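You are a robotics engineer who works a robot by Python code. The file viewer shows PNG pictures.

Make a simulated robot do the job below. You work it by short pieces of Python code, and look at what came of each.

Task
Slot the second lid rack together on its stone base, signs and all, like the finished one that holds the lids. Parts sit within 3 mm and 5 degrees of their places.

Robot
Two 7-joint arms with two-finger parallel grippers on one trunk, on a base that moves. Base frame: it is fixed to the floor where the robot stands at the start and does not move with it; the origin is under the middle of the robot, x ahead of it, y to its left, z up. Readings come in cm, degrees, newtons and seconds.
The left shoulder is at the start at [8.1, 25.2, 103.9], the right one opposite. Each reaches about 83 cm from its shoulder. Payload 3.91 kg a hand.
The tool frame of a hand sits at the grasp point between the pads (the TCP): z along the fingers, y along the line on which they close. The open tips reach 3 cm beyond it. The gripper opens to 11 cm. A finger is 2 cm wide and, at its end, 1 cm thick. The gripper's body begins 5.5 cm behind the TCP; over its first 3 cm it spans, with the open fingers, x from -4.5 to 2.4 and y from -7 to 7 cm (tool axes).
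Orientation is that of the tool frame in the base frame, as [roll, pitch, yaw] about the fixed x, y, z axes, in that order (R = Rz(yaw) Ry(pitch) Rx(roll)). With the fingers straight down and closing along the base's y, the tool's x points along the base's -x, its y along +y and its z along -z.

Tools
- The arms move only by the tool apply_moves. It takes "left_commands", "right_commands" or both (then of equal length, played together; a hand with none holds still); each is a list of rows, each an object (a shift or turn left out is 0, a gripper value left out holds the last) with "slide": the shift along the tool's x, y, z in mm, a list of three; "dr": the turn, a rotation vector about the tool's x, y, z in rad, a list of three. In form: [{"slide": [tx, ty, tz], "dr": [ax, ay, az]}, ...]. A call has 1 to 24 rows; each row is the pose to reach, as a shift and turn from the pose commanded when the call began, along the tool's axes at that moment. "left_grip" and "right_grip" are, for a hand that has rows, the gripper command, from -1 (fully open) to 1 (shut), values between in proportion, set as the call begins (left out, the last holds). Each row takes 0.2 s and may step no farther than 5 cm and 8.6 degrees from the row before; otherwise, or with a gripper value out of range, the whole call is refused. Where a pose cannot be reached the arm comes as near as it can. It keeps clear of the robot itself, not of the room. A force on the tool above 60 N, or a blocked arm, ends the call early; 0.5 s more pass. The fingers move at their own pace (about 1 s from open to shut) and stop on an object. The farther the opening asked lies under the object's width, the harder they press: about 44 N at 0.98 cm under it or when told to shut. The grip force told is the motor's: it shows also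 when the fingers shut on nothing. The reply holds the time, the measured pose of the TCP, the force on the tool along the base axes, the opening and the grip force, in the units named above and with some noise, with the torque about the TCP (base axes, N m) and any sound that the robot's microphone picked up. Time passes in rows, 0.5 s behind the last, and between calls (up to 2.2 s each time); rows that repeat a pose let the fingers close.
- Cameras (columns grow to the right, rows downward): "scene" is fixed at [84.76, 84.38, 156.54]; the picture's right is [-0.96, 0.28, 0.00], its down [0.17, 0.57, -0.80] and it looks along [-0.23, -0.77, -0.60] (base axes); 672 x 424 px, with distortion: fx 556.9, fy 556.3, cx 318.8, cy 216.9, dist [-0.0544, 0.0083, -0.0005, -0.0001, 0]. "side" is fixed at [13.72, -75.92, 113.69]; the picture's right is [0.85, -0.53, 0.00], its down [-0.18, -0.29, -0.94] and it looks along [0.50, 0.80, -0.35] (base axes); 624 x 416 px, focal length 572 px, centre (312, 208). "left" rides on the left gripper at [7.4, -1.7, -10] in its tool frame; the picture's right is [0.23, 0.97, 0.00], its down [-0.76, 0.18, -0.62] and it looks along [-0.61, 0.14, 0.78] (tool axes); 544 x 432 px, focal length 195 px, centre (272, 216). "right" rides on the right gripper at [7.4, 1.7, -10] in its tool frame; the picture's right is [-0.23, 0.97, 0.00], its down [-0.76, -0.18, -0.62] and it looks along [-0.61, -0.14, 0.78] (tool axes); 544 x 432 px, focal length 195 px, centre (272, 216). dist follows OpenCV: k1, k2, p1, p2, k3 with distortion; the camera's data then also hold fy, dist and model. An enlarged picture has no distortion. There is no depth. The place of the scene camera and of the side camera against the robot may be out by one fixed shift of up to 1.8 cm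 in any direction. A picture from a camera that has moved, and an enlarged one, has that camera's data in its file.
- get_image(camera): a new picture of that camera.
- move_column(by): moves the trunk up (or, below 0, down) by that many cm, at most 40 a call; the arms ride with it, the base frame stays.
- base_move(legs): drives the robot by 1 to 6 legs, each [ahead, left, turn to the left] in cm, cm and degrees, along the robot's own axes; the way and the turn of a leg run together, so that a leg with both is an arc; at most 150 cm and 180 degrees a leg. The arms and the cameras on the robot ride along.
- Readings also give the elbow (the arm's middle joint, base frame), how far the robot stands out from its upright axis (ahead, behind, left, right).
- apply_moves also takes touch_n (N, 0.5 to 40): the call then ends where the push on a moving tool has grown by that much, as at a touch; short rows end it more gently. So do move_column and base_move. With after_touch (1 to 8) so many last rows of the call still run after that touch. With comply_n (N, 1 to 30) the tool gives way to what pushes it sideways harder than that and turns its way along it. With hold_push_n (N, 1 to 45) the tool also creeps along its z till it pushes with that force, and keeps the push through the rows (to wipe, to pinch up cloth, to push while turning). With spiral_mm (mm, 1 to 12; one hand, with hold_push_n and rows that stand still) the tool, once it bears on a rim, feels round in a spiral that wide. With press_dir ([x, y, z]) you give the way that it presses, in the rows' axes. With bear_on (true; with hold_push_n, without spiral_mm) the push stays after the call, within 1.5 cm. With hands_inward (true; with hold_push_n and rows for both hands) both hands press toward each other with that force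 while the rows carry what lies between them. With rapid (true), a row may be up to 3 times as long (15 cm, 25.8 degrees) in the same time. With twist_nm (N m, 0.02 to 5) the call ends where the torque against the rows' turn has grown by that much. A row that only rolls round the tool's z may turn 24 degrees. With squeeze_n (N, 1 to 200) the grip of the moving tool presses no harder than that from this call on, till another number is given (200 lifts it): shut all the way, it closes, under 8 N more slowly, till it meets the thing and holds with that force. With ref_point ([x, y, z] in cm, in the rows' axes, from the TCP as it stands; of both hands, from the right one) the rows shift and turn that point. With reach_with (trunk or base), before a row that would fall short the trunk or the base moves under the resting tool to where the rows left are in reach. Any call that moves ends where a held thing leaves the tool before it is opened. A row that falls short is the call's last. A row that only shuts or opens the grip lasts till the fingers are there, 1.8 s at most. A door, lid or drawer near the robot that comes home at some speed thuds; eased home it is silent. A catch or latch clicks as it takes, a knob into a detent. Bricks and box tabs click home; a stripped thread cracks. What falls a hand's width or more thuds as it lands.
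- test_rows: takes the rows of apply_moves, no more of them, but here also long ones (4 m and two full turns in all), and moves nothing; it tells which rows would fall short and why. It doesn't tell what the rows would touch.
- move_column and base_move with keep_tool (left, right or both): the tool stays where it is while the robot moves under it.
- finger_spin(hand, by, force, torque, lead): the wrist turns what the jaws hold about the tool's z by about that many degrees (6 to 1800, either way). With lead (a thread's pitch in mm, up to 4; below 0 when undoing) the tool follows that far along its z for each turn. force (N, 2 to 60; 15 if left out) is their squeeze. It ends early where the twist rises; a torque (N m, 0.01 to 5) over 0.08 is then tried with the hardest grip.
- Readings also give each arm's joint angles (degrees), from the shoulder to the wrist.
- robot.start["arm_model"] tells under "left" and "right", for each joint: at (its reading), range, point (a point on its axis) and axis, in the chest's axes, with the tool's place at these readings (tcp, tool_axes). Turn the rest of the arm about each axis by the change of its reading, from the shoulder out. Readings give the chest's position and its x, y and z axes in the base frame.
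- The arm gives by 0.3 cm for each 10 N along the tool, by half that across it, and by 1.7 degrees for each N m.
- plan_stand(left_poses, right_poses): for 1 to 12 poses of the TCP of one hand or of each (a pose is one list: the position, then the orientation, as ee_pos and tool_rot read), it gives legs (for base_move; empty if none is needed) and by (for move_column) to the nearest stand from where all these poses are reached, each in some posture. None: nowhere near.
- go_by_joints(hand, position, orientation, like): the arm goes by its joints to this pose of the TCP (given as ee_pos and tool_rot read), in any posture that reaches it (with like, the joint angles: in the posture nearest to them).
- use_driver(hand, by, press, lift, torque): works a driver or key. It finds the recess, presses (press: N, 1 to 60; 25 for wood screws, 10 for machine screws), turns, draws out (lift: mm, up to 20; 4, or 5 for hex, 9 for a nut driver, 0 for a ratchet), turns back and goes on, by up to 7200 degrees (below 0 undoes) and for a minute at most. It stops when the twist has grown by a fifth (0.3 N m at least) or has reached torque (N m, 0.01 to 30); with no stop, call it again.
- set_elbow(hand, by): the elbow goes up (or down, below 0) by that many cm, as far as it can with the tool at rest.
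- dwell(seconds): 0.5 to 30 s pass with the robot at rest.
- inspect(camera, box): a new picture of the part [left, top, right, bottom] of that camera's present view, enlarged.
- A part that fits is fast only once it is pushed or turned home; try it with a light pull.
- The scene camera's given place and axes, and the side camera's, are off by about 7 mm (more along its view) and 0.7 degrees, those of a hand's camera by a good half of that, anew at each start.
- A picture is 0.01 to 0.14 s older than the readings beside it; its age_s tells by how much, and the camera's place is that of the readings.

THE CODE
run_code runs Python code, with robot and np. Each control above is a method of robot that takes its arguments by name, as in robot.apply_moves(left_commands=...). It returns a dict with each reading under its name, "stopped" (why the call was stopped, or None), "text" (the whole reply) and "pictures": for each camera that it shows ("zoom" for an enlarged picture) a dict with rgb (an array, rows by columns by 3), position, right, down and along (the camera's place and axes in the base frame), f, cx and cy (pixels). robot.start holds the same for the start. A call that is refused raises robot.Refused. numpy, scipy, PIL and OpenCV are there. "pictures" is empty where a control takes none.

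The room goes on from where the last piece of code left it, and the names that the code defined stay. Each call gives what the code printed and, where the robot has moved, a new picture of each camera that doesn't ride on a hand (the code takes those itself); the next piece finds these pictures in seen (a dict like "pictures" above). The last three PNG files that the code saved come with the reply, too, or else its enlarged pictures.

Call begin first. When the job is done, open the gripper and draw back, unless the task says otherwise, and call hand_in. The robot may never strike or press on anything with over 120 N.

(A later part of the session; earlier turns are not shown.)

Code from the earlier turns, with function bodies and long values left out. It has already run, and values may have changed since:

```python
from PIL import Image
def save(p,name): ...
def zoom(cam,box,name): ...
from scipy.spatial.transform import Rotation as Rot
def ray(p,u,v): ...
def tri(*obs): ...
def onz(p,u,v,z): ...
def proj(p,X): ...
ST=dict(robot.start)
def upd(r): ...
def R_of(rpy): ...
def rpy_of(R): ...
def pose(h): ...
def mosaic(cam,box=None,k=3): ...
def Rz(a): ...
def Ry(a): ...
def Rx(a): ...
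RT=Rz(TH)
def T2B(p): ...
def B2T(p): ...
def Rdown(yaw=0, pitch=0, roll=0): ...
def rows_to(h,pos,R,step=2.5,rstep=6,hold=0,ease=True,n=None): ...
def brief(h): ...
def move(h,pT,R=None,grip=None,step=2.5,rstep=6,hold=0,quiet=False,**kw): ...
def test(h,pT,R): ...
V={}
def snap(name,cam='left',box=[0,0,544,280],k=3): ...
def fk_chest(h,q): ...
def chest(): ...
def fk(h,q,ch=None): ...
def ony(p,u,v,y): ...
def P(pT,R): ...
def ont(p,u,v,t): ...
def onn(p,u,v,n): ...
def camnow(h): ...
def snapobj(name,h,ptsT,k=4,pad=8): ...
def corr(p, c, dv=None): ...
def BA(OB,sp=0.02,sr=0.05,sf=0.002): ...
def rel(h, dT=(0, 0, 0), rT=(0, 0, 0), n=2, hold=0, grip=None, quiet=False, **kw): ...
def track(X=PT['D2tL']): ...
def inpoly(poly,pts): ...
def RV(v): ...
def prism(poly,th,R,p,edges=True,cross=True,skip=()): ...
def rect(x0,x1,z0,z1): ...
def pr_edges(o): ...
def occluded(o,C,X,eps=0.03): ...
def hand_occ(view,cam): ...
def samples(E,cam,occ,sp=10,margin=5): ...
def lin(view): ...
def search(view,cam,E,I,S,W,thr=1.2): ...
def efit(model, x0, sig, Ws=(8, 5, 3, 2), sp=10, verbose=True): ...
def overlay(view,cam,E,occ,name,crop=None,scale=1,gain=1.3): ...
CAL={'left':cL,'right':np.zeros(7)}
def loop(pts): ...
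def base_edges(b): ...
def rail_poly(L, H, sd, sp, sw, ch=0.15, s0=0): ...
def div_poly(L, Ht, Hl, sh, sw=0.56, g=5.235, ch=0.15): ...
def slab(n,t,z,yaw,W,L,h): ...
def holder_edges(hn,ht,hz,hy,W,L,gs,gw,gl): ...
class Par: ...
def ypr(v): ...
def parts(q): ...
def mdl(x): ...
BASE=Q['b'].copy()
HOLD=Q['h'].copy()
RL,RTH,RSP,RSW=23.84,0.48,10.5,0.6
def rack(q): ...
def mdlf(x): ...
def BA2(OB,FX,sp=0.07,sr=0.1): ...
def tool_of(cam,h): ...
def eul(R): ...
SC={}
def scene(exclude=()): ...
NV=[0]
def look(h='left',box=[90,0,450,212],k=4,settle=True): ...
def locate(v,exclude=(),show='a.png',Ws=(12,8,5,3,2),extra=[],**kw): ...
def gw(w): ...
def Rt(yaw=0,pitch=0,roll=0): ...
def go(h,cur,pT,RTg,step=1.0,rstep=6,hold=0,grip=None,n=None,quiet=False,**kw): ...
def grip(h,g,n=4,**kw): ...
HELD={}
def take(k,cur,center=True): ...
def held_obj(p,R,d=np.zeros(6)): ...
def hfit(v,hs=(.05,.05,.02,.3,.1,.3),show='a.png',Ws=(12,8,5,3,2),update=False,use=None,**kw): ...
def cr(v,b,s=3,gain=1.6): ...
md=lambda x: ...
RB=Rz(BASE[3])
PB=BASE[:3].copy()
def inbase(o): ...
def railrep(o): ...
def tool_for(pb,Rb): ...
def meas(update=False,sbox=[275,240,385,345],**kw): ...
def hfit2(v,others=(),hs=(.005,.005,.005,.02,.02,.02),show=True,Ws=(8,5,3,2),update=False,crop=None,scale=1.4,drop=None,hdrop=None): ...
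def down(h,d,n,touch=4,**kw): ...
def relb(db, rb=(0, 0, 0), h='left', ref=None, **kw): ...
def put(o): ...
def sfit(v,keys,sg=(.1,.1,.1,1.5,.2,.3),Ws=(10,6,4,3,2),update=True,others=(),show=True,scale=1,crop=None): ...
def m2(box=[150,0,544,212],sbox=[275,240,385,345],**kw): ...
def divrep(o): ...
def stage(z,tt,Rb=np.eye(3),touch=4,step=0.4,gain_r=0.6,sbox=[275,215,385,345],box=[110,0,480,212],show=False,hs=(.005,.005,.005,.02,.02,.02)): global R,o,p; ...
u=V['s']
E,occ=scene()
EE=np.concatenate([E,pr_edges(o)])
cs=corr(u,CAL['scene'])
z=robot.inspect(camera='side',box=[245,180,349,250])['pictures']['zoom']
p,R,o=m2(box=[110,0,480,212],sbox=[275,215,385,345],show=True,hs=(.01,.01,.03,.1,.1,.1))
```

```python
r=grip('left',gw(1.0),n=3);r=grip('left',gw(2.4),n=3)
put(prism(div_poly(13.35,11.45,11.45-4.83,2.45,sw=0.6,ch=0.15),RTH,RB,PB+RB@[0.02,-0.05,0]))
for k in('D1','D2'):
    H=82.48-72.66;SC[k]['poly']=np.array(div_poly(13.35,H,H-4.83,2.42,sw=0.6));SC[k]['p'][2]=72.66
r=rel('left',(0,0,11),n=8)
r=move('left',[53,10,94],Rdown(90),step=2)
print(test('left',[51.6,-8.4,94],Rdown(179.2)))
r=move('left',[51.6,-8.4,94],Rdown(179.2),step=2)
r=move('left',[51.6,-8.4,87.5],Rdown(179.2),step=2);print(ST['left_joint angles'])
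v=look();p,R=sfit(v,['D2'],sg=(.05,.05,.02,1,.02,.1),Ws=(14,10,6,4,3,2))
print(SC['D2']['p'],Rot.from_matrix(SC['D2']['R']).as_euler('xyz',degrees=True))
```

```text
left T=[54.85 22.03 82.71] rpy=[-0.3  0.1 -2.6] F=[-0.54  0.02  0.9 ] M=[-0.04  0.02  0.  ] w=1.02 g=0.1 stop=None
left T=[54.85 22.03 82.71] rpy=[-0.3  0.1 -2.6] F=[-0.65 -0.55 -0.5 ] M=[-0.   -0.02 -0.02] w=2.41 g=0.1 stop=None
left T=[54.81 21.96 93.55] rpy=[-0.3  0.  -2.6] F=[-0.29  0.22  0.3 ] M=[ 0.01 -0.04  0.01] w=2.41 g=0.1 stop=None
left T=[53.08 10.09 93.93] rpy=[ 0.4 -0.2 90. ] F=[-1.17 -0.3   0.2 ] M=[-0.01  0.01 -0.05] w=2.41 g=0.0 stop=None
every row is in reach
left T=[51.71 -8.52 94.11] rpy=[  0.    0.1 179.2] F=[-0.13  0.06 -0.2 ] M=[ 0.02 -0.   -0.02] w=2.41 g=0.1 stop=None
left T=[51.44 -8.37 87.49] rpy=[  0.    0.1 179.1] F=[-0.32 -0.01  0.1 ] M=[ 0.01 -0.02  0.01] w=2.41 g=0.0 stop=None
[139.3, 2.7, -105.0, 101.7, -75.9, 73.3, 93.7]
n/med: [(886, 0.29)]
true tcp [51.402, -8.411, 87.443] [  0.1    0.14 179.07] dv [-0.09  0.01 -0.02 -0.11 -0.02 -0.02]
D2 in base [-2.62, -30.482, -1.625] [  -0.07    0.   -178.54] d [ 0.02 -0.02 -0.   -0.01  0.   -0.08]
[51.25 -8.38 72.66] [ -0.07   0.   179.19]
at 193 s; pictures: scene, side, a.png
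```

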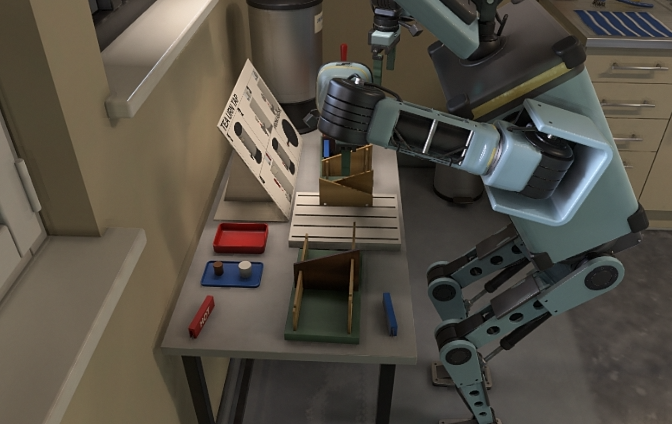

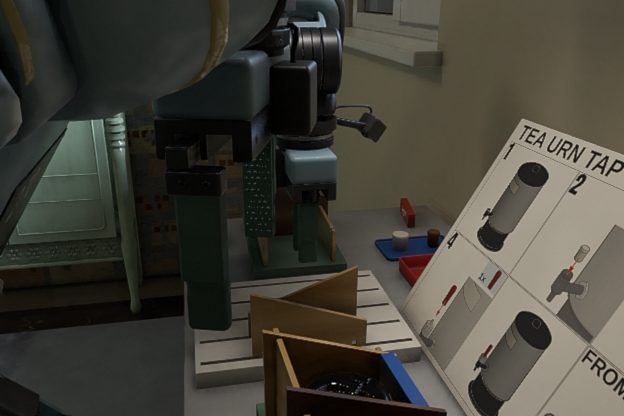

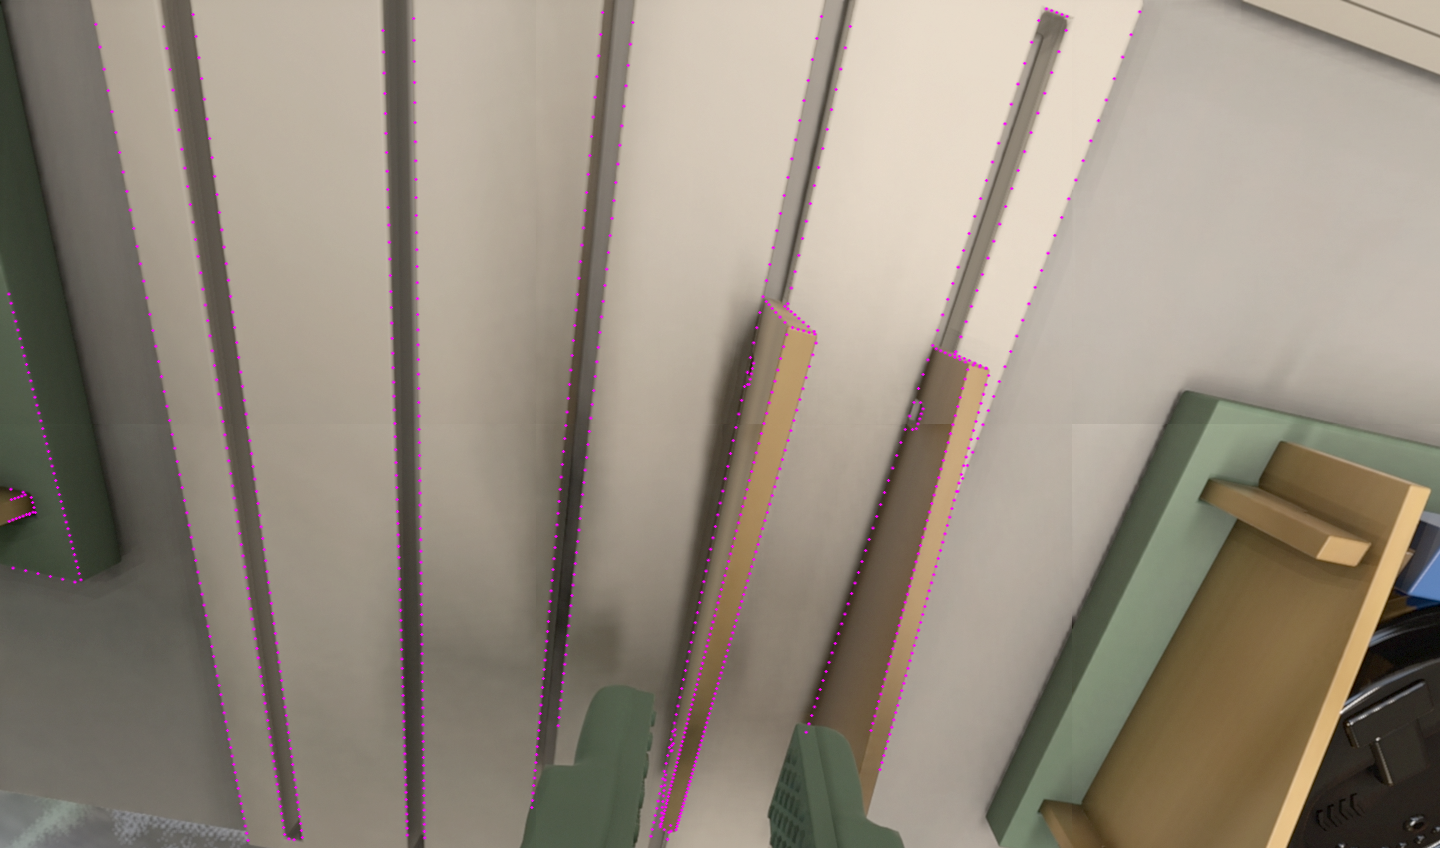

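```python
r=go('left',(p,R),[51.6,-8.39,79.5],Rt(179.2),touch_n=5)
v=look();p,R=locate(v,Ws=(16,12,8,5,3,2),show=None)
assert not r['stopped'] and abs(p[1]+8.39)<0.15
r=grip('left',1.0,n=6)
take('D2',(p,R));print(HELD['p'])
v=look(box=[100,0,400,212]);p,R,o=hfit2(v,hs=(.1,.05,.05,.3,.1,.3),Ws=(16,12,8,5,3,2),update=True,scale=1)
r=rel('left',(0,0,2.5),n=10,touch_n=10)
v=look(box=[100,0,400,212])
a=np.hstack([cr(V['v%d'%(NV[0]-k)],(680,200,900,500)) for k in(1,0)]);Image.fromarray(a).save('b.png')
```

```text
left T=[51.57 -8.32 79.6 ] rpy=[  0.    0.  179.6] F=[-0.09 -0.03  0.4 ] M=[ 0.01 -0.02 -0.01] w=2.41 g=0.1 stop=None
n/med: [(492, 0.34)]
true tcp [51.624, -8.403, 79.529] [  0.02   0.06 179.54] dv [ 0.01  0.08 -0.05 -0.07  0.01  0.03] sd [0.005, 0.004, 0.004, 0.015, 0.027, 0.017]
left T=[51.55 -8.33 79.61] rpy=[  0.    0.  179.5] F=[ 0.2  -0.57 -0.2 ] M=[-0.01  0.03 -0.05] w=0.37 g=44.2 stop=None
[-0.38  0.    6.87]
n/med: [(459, 0.3)]
true tcp [51.626, -8.401, 79.529] [ -0.02   0.07 179.46] dv [ 0.01  0.07 -0.06 -0.06  0.01  0.03] held d [-0.002, 0.012, 0.028, 0.059, 0.004, -0.067]
left T=[51.67 -8.26 82.1 ] rpy=[  0.    0.1 179.5] F=[ 0.35 -0.09 -1.2 ] M=[-0.03  0.03  0.02] w=0.37 g=44.3 stop=None
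at 202 s; pictures: scene, side, a.png, b.png
```

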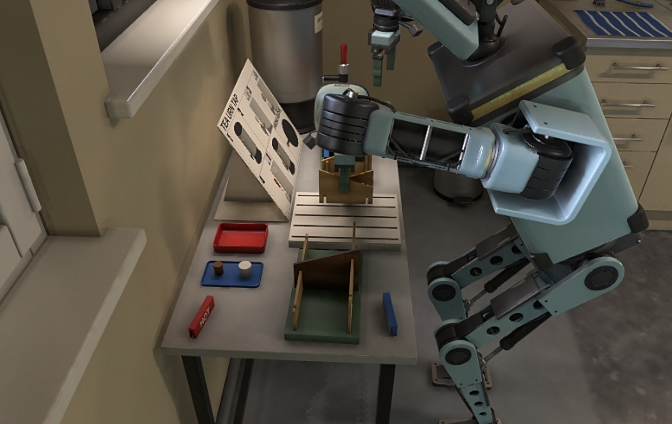

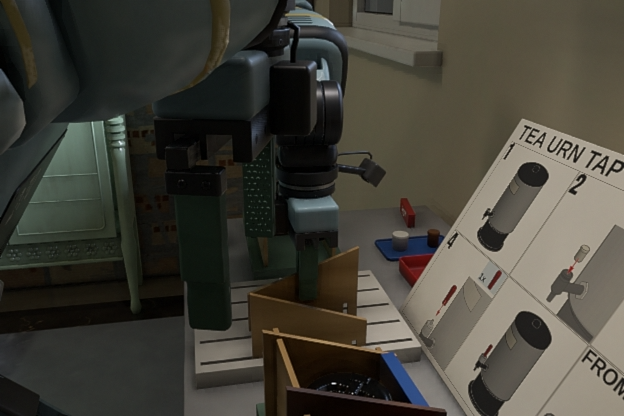

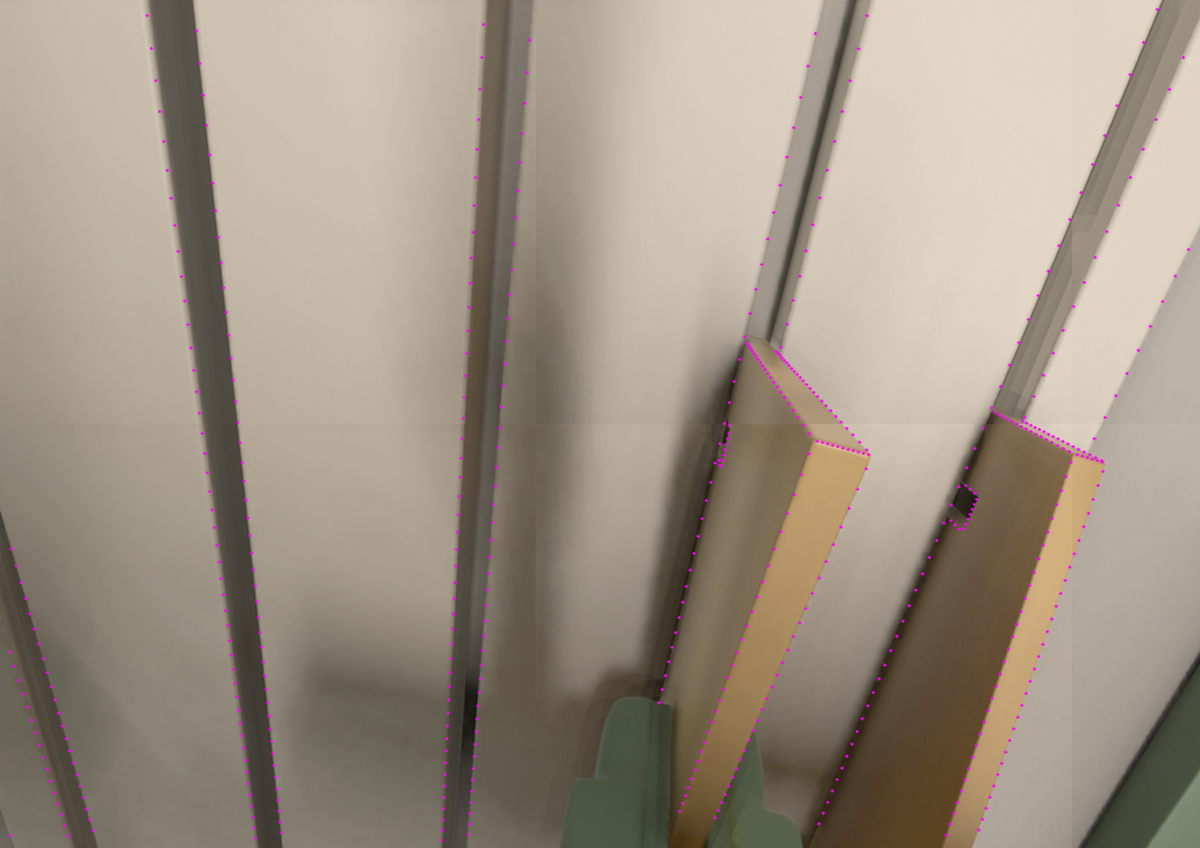

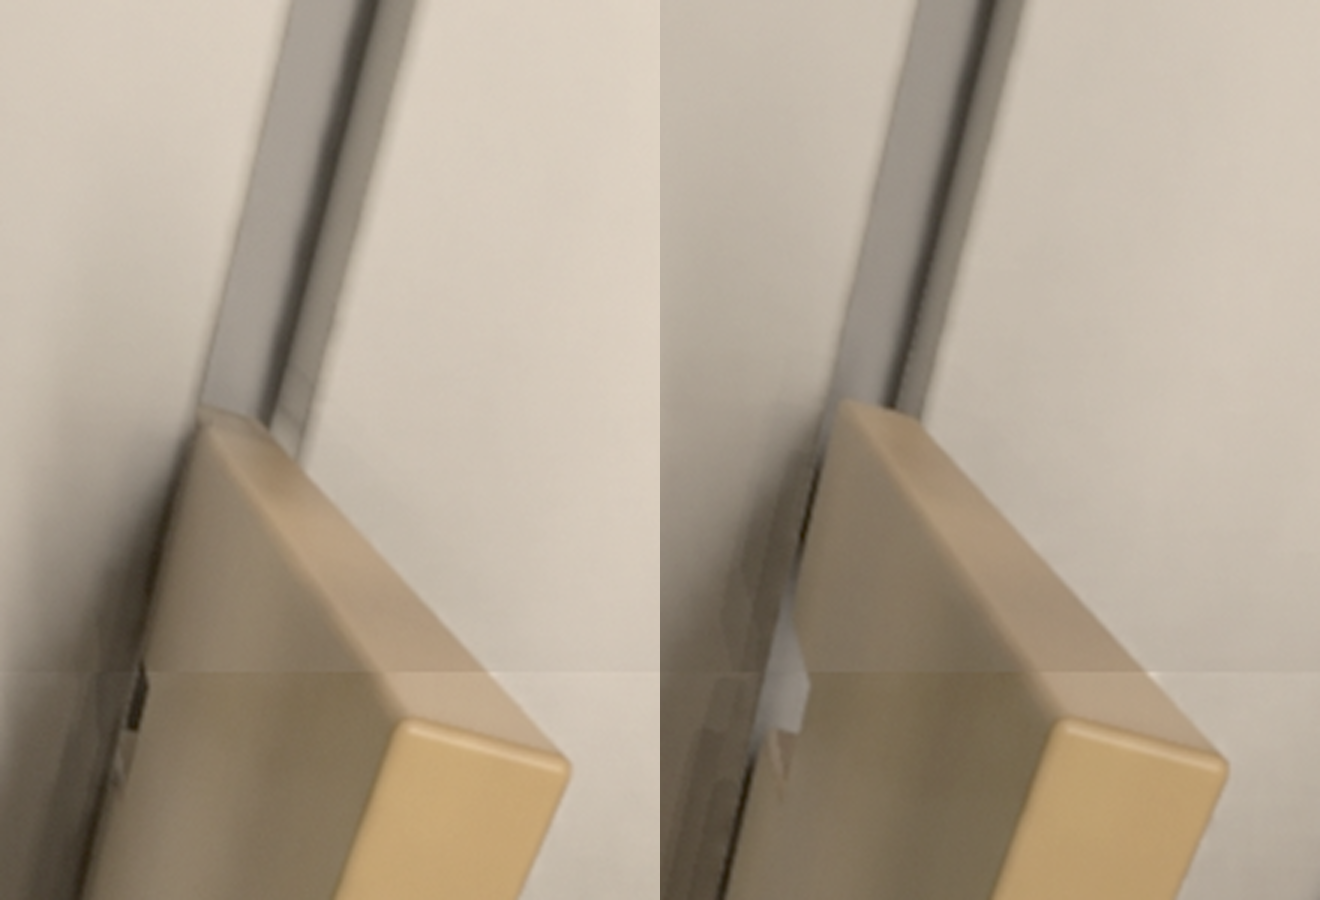

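```python
r=rel('left',(0,0,13),n=8)
r=move('left',[52,3,95],Rdown(90),step=2,rstep=5)
r=move('left',[54,11.5,95],Rdown(-2.3),step=2,rstep=5)
pt,Rg=tool_for([0,-10.54,11.2],np.eye(3));print(pt)
r=move('left',pt,RT@Rg,step=1.5);print(ST['left_joint angles'])
p,R,o=m2(box=[130,0,500,212],sbox=[275,180,385,345],hs=(.03,.02,.05,.2,.1,.2),update=True);divrep(o)
```

```text
left T=[51.67 -8.26 95.09] rpy=[  0.    0.  179.6] F=[-0.16 -0.16  0.  ] M=[0.02 0.04 0.01] w=0.37 g=43.6 stop=None
left T=[52.03  3.02 94.93] rpy=[-0.1  0.1 89.7] F=[0.59 0.74 0.  ] M=[ 0.02 -0.03  0.02] w=0.37 g=43.8 stop=None
left T=[54.09 11.56 94.99] rpy=[ 0.2  0.1 -2. ] F=[-0.35  0.41 -0.9 ] M=[-0.03 -0.03  0.01] w=0.37 g=43.9 stop=None
[54.29 11.44 92.38]
left T=[54.18 11.48 92.43] rpy=[-0.2  0.1 -2.5] F=[ 0.53 -1.19 -0.9 ] M=[ 0.   -0.01  0.01] w=0.37 g=44.2 stop=None
[128.7, 38.6, -87.1, 119.0, -82.3, 93.4, -101.8]
n/med: [(1286, 0.48), (1070, 0.39)]
true tcp [54.185, 11.326, 92.45] [-0.27 -0.   -2.53] dv [-0.16  0.06  0.   -0.09 -0.12  0.1 ] held d [0.009, -0.012, -0.014, 0.016, -0.014, -0.02]
slot mouths [-5.337, -10.7, 11.277] [5.143, -10.73, 11.29] 8 up at tall [-5.347, -10.653, 19.277] rpy [-0.34 -0.07 -0.16]
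at 213 s; pictures: scene, side, a.png, b.png
```

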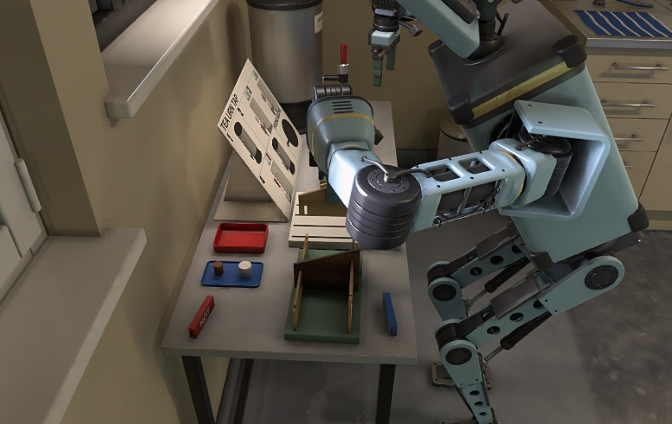

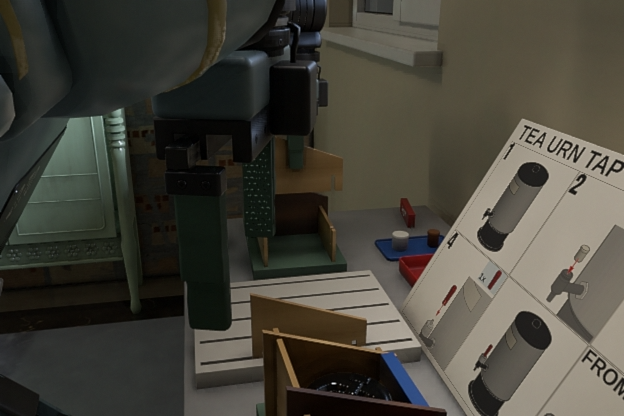

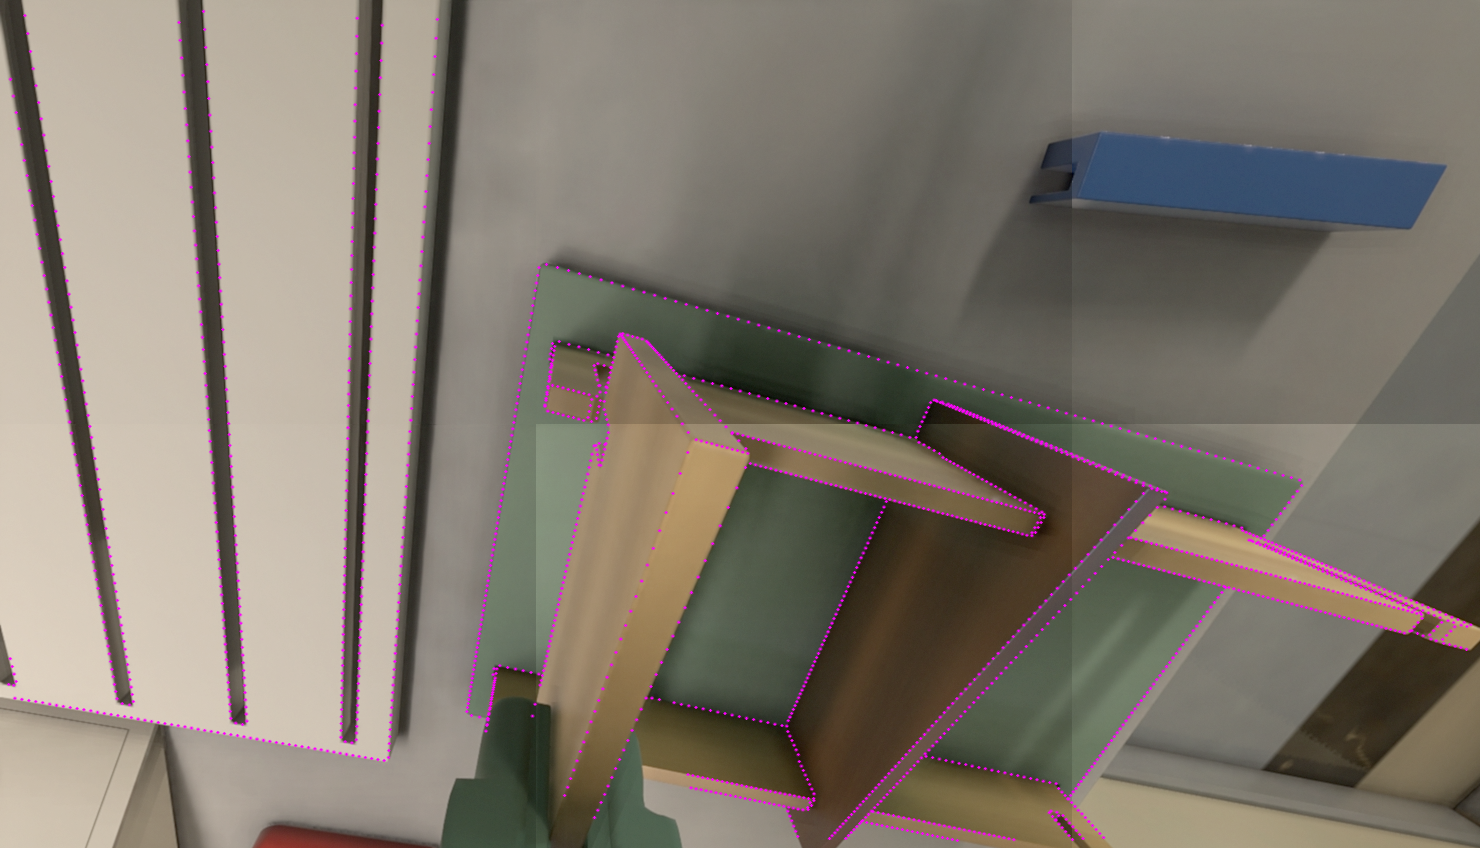

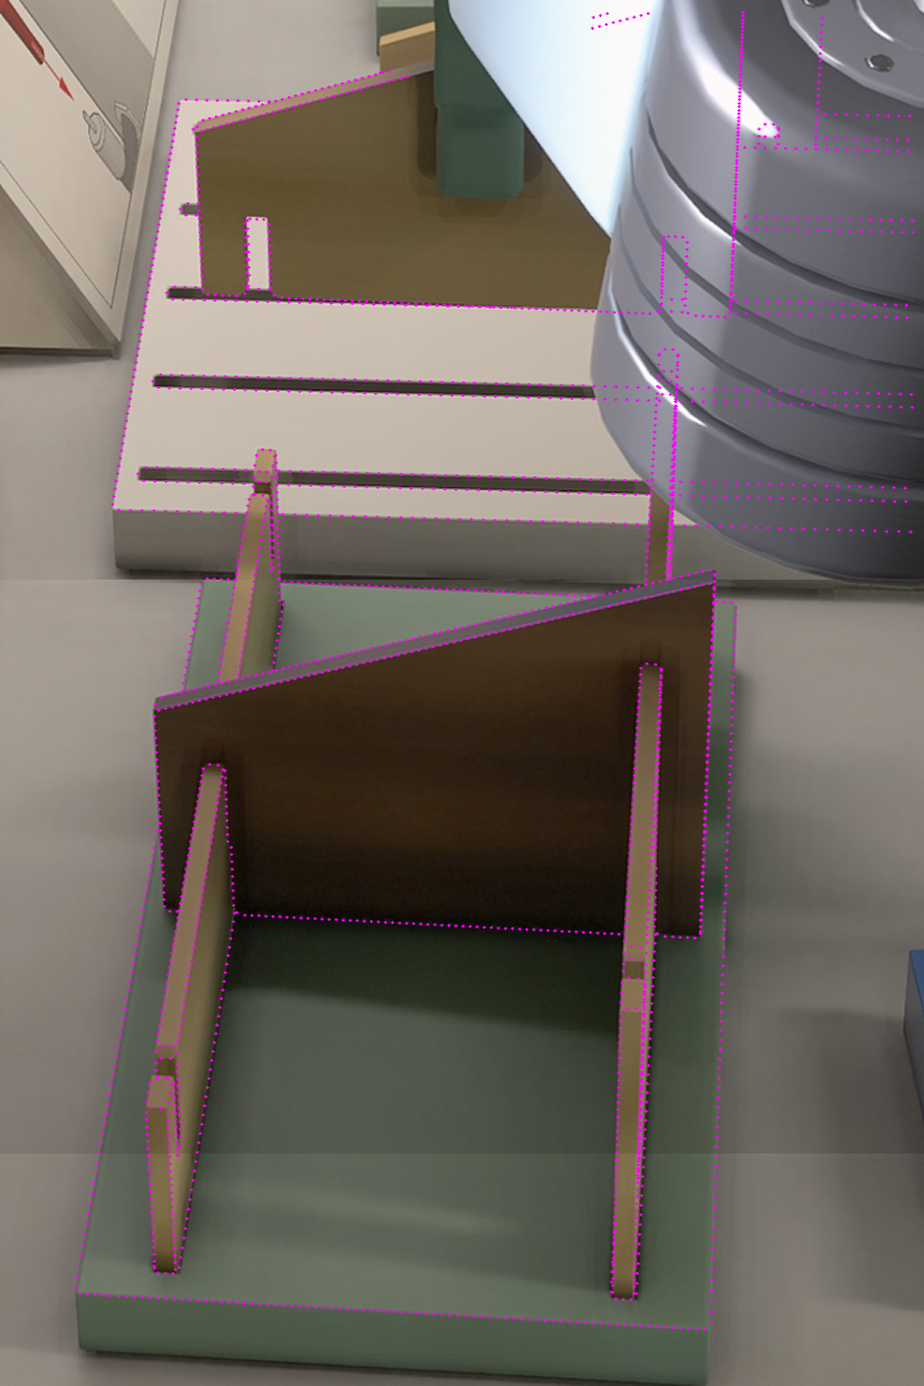

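```python
USEH=[False]
def scene(exclude=()):
    O=[o for k,o in SC.items() if k not in exclude and (USEH[0] or o['p'][1]>7)]
    E=np.concatenate([base_edges(BASE)]+([holder_edges(*HOLD)] if USEH[0] else [])+[pr_edges(o) for o in O])
    return E,O+[slab(*HOLD[:6],2),slab(*BASE[:6],2)]
kw=dict(box=[200,0,468,212],sbox=[275,200,385,338])
r=stage(9.6,-10.53,**kw)
if not r['stopped']: r=stage(7.1,-10.53,gain_r=0.4,show=True,**kw)
```

```text
left T=[54.31 11.42 90.63] rpy=[ 0.5  0.2 -2.5] F=[-0.5  -0.07  0.  ] M=[-0.    0.01 -0.02] w=0.37 g=44.0 stop=None
n/med: [(714, 0.24), (719, 0.47)]
true tcp [54.289, 11.432, 90.78] [ 0.22  0.04 -2.51] dv [ 0.02  0.07 -0.01 -0.04 -0.09  0.01] held d [0.0, -0.001, -0.003, 0.001, 0.0, 0.002]
slot mouths [-5.242, -10.534, 9.613] [5.238, -10.56, 9.618] 8 up at tall [-5.246, -10.554, 17.613] rpy [ 0.15 -0.02 -0.15]
left T=[54.34 11.54 88.2 ] rpy=[ 0.3  0.1 -2.5] F=[-0.08 -0.67 -1.4 ] M=[-0.   -0.02 -0.05] w=0.37 g=44.4 stop=None
n/med: [(637, 0.25), (715, 0.45)]
true tcp [54.31, 11.501, 88.31] [ 0.22  0.07 -2.52] dv [-0.06  0.03  0.08 -0.13 -0.07 -0.08] held d [-0.0, -0.0, -0.001, 0.002, 0.002, -0.001]
slot mouths [-5.228, -10.463, 7.144] [5.252, -10.492, 7.142] 8 up at tall [-5.227, -10.483, 15.144] rpy [ 0.15  0.01 -0.16]
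at 217 s; pictures: scene, side, a.png, b.png
```

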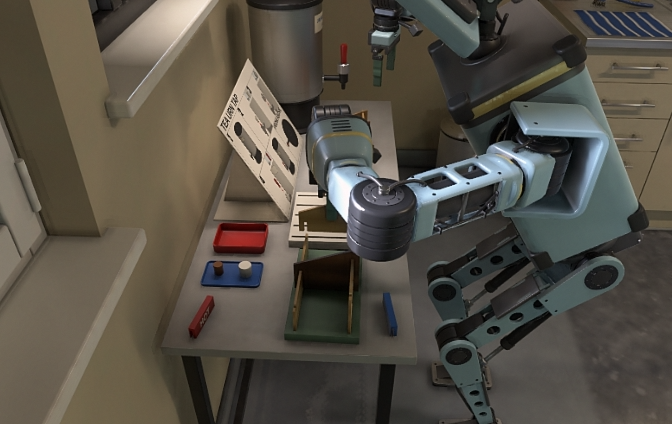

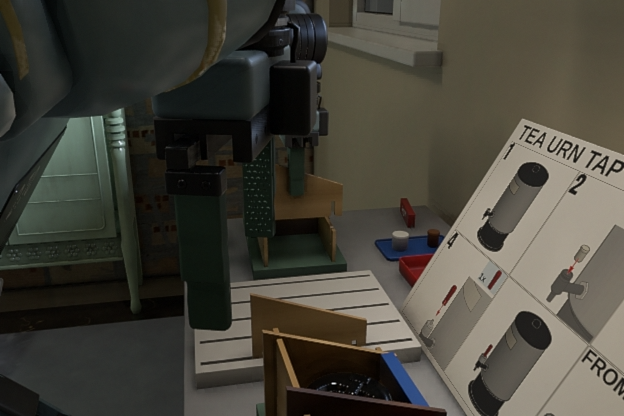

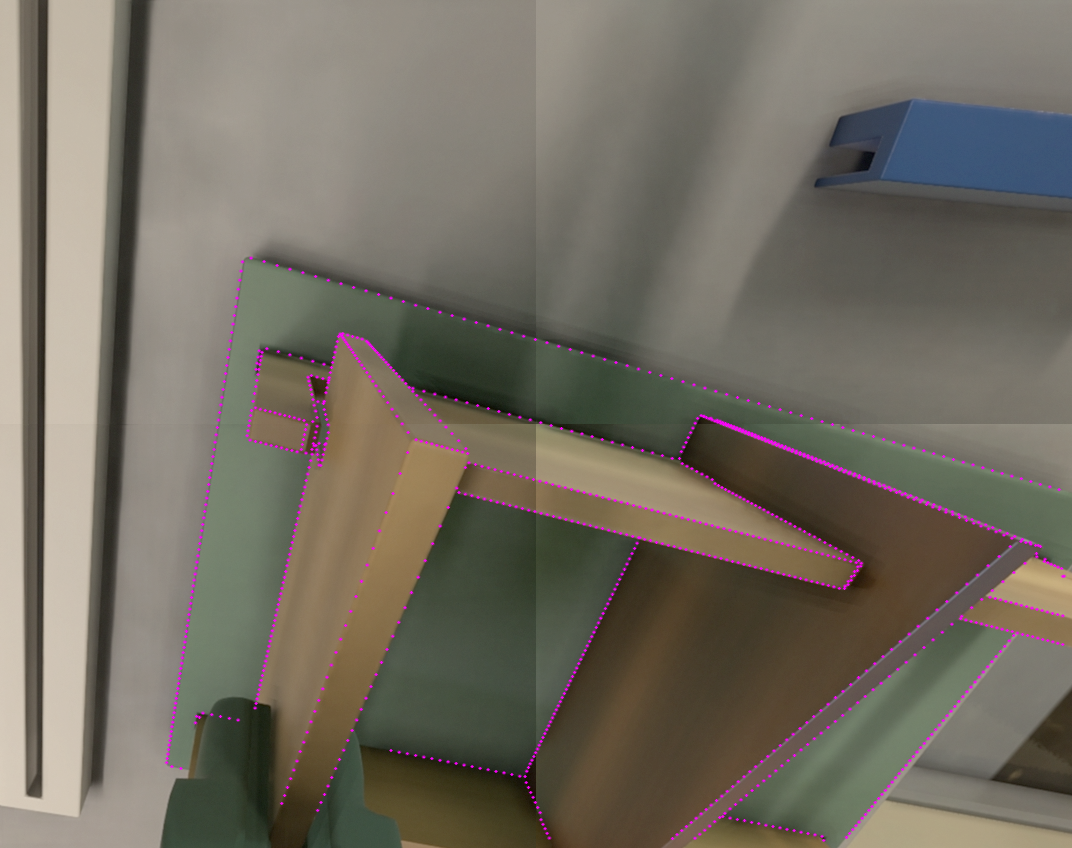

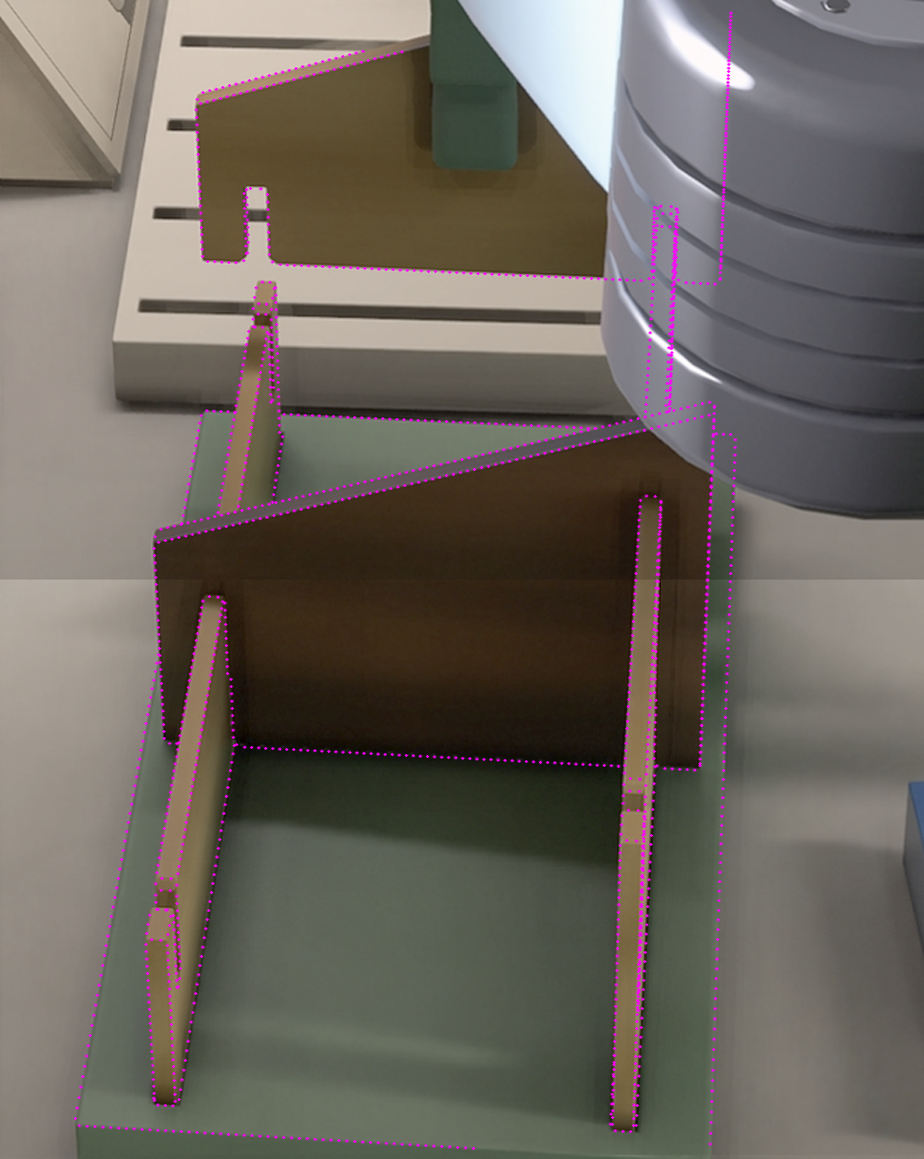

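```python
r=stage(5.6,-10.54,gain_r=0.2,step=0.2,touch=5,**kw)
if not r['stopped']: r=stage(3.1,-10.54,gain_r=0.2,step=0.3,touch=5,**kw)
if not r['stopped']: r=stage(1.6,-10.54,gain_r=0,step=0.15,touch=6,**kw)
if not r['stopped']: r=stage(-0.5,-10.54,gain_r=0,step=0.13,touch=7,show=True,hs=(.01,.01,.03,.1,.1,.1),**kw)
```

```text
left T=[54.5  11.48 86.64] rpy=[ 0.3  0.1 -2.5] F=[-0.86  0.33 -1.7 ] M=[ 0.01 -0.01  0.02] w=0.37 g=44.5 stop=None
n/med: [(624, 0.29), (700, 0.41)]
true tcp [54.348, 11.404, 86.779] [ 0.24  0.11 -2.51] dv [-0.    0.06 -0.08 -0.06 -0.11 -0.  ] held d [0.001, -0.001, 0.0, -0.001, 0.006, 0.001]
slot mouths [-5.191, -10.556, 5.615] [5.289, -10.584, 5.607] 8 up at tall [-5.185, -10.579, 13.615] rpy [ 0.16  0.04 -0.15]
left T=[54.16 11.43 84.24] rpy=[ 0.3  0.1 -2.5] F=[ 0.54 -0.02  0.  ] M=[0.01 0.   0.  ] w=0.37 g=44.1 stop=None
n/med: [(563, 0.43), (670, 0.43)]
true tcp [54.283, 11.437, 84.198] [ 0.04  0.11 -2.49] dv [-0.07  0.06 -0.03 -0.21 -0.07  0.03] held d [0.001, -0.001, -0.006, -0.001, 0.007, 0.005]
slot mouths [-5.258, -10.552, 3.04] [5.222, -10.576, 3.031] 8 up at tall [-5.251, -10.547, 11.04] rpy [-0.03  0.05 -0.13]
left T=[54.32 11.54 82.77] rpy=[ 0.3  0.1 -2.5] F=[-0.32 -0.01 -0.1 ] M=[-0.02 -0.01  0.02] w=0.37 g=44.2 stop=None
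n/med: [(559, 0.38), (626, 0.41)]
true tcp [54.299, 11.441, 82.716] [ 0.06  0.08 -2.49] dv [ 0.08  0.01 -0.01 -0.28 -0.13  0.06] held d [0.001, -0.001, -0.003, -0.001, 0.008, 0.002]
slot mouths [-5.239, -10.545, 1.553] [5.241, -10.568, 1.55] 8 up at tall [-5.237, -10.543, 9.553] rpy [-0.01  0.02 -0.13]
left T=[54.3  11.6  81.27] rpy=[ 0.3  0.  -2.5] F=[-0.76  0.05  0.7 ] M=[-0.01 -0.04 -0.04] w=0.37 g=44.6 stop=stopped in row 16 (left hand): the force on the tool changed by as much as was asked; the commanded pose now lies on the row's line, as far along as the tool got
n/med: [(538, 0.37), (615, 0.43)]
true tcp [54.34, 11.433, 81.161] [ 0.13  0.12 -2.47] dv [-0.07  0.06 -0.07 -0.13  0.02  0.03] held d [0.004, -0.0, -0.031, -0.084, 0.009, -0.079]
slot mouths [-5.206, -10.54, 0.03] [5.274, -10.546, 0.018] 8 up at tall [-5.197, -10.56, 8.03] rpy [ 0.14  0.06 -0.03]
at 229 s; pictures: scene, side, a.png, b.png
```

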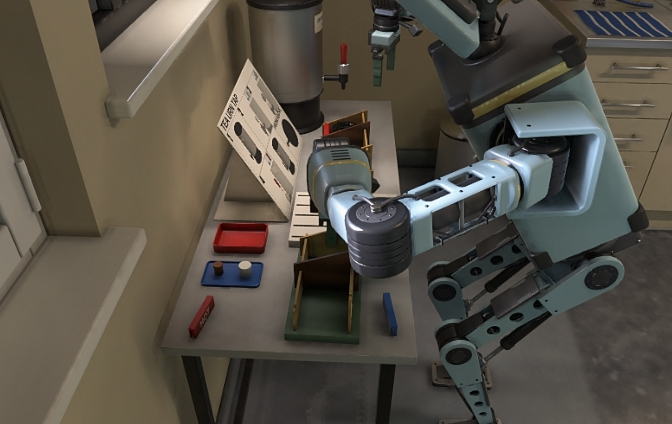

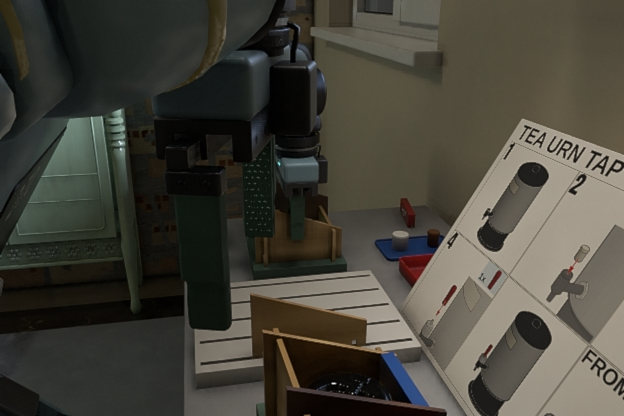

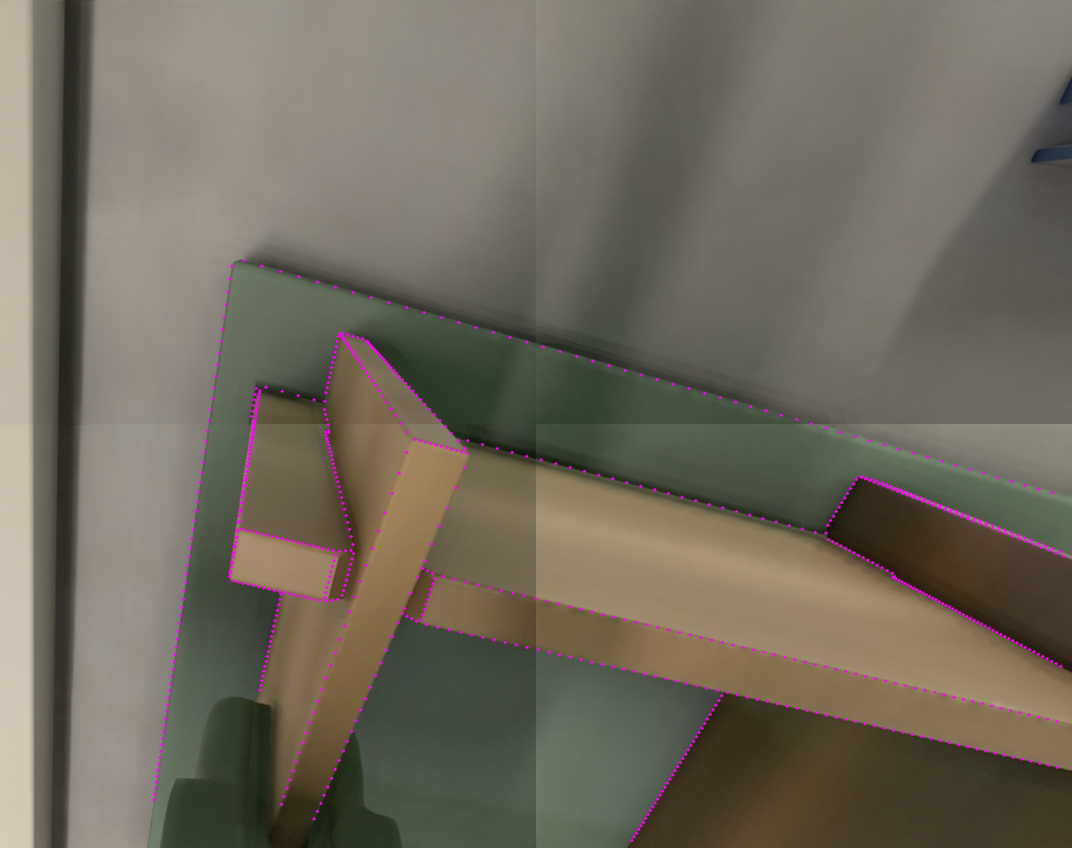

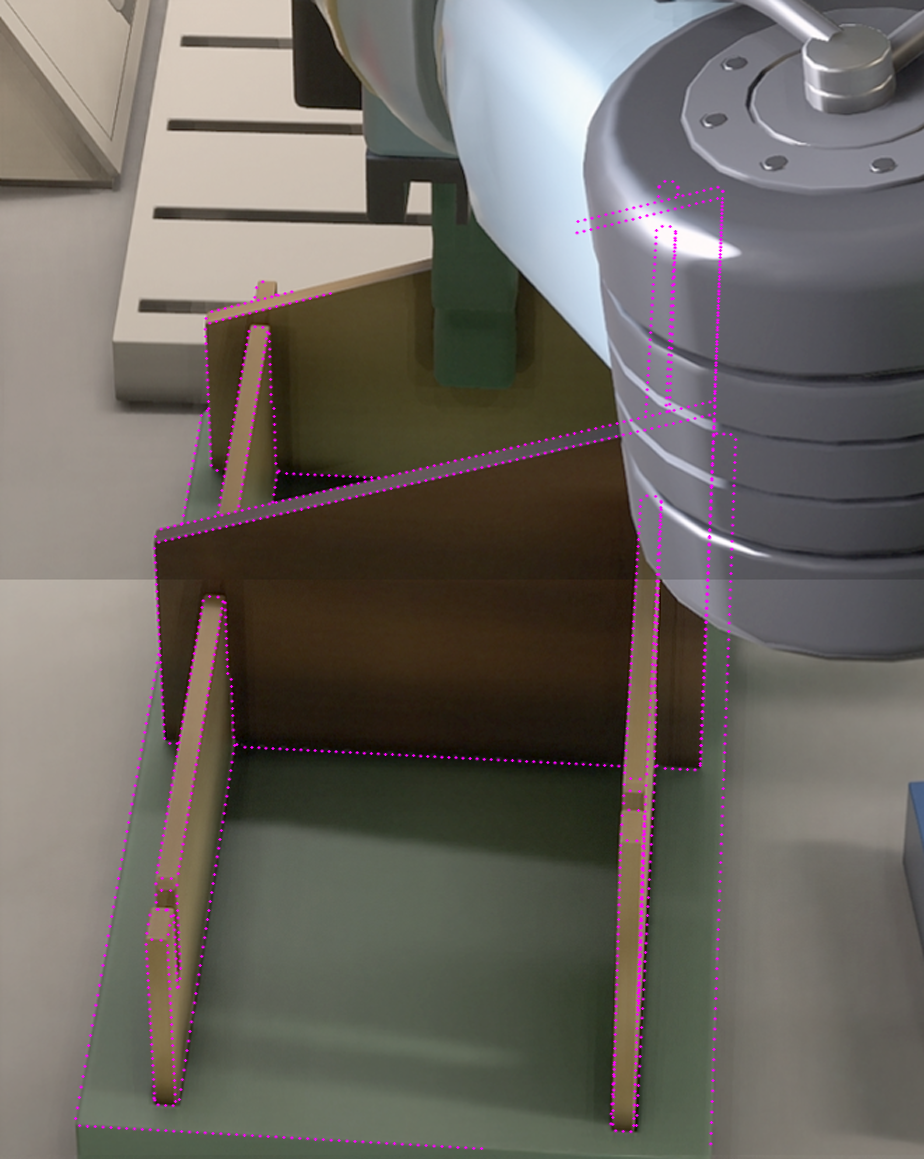

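```python
r=grip('left',gw(1.0),n=3);r=grip('left',gw(2.4),n=3)
put(prism(o['poly'],RTH,RB,PB+RB@[0.02,-10.54,0]))
r=rel('left',(0,0,11),n=8)
USEH[0]=True
print(test('left',[50.85,-12.7,92],Rdown(-0.8)))
r=move('left',[50.85,-12.7,92],Rdown(-0.8),step=2)
print(test('left',[50.85,-12.7,79.5],Rdown(-0.8)))
r=move('left',[50.85,-12.7,87.5],Rdown(-0.8),step=2);print(ST['left_joint angles'])
v=look();p,R=sfit(v,['D1'],sg=(.05,.05,.02,1,.02,.1),Ws=(14,10,6,4,3,2))
print(SC['D1']['p'],Rot.from_matrix(SC['D1']['R']).as_euler('xyz',degrees=True))
```

```text
left T=[54.3  11.63 81.27] rpy=[-0.3  0.  -2.5] F=[-0.19 -0.07 -0.6 ] M=[-0.   -0.02  0.01] w=0.98 g=0.1 stop=None
left T=[54.3  11.62 81.27] rpy=[-0.3  0.  -2.5] F=[-0.35  0.09 -0.4 ] M=[-0.01  0.02  0.  ] w=2.38 g=0.1 stop=None
left T=[54.26 11.45 92.05] rpy=[-0.3  0.1 -2.5] F=[ 0.6  -0.21  0.4 ] M=[ 0.02  0.02 -0.01] w=2.38 g=0.0 stop=None
every row is in reach
left T=[ 51.1  -12.62  91.93] rpy=[ 0.4  0.3 -0.5] F=[ 0.32  0.01 -0.7 ] M=[-0.03  0.01  0.01] w=2.38 g=0.2 stop=None
every row is in reach
left T=[ 50.78 -12.83  87.59] rpy=[ 0.2 -0.2 -1.1] F=[ 0.58 -0.43  0.5 ] M=[-0.02 -0.02  0.  ] w=2.38 g=0.1 stop=None
[125.5, -3.1, -91.8, 94.6, -87.3, 88.1, -83.5]
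n/med: [(787, 0.43)]
true tcp [50.767, -12.864, 87.553] [ 0.22 -0.27 -0.97] dv [ 0.02 -0.03 -0.03  0.16 -0.11  0.02]
D1 in base [-2.513, -34.773, -1.62] [ 0.07 -0.    1.55] d [-0.01  0.02  0.    0.09 -0.    0.09]
[ 51.19 -12.67  72.66] [ 0.07 -0.   -0.73]
at 238 s; pictures: scene, side, a.png
```

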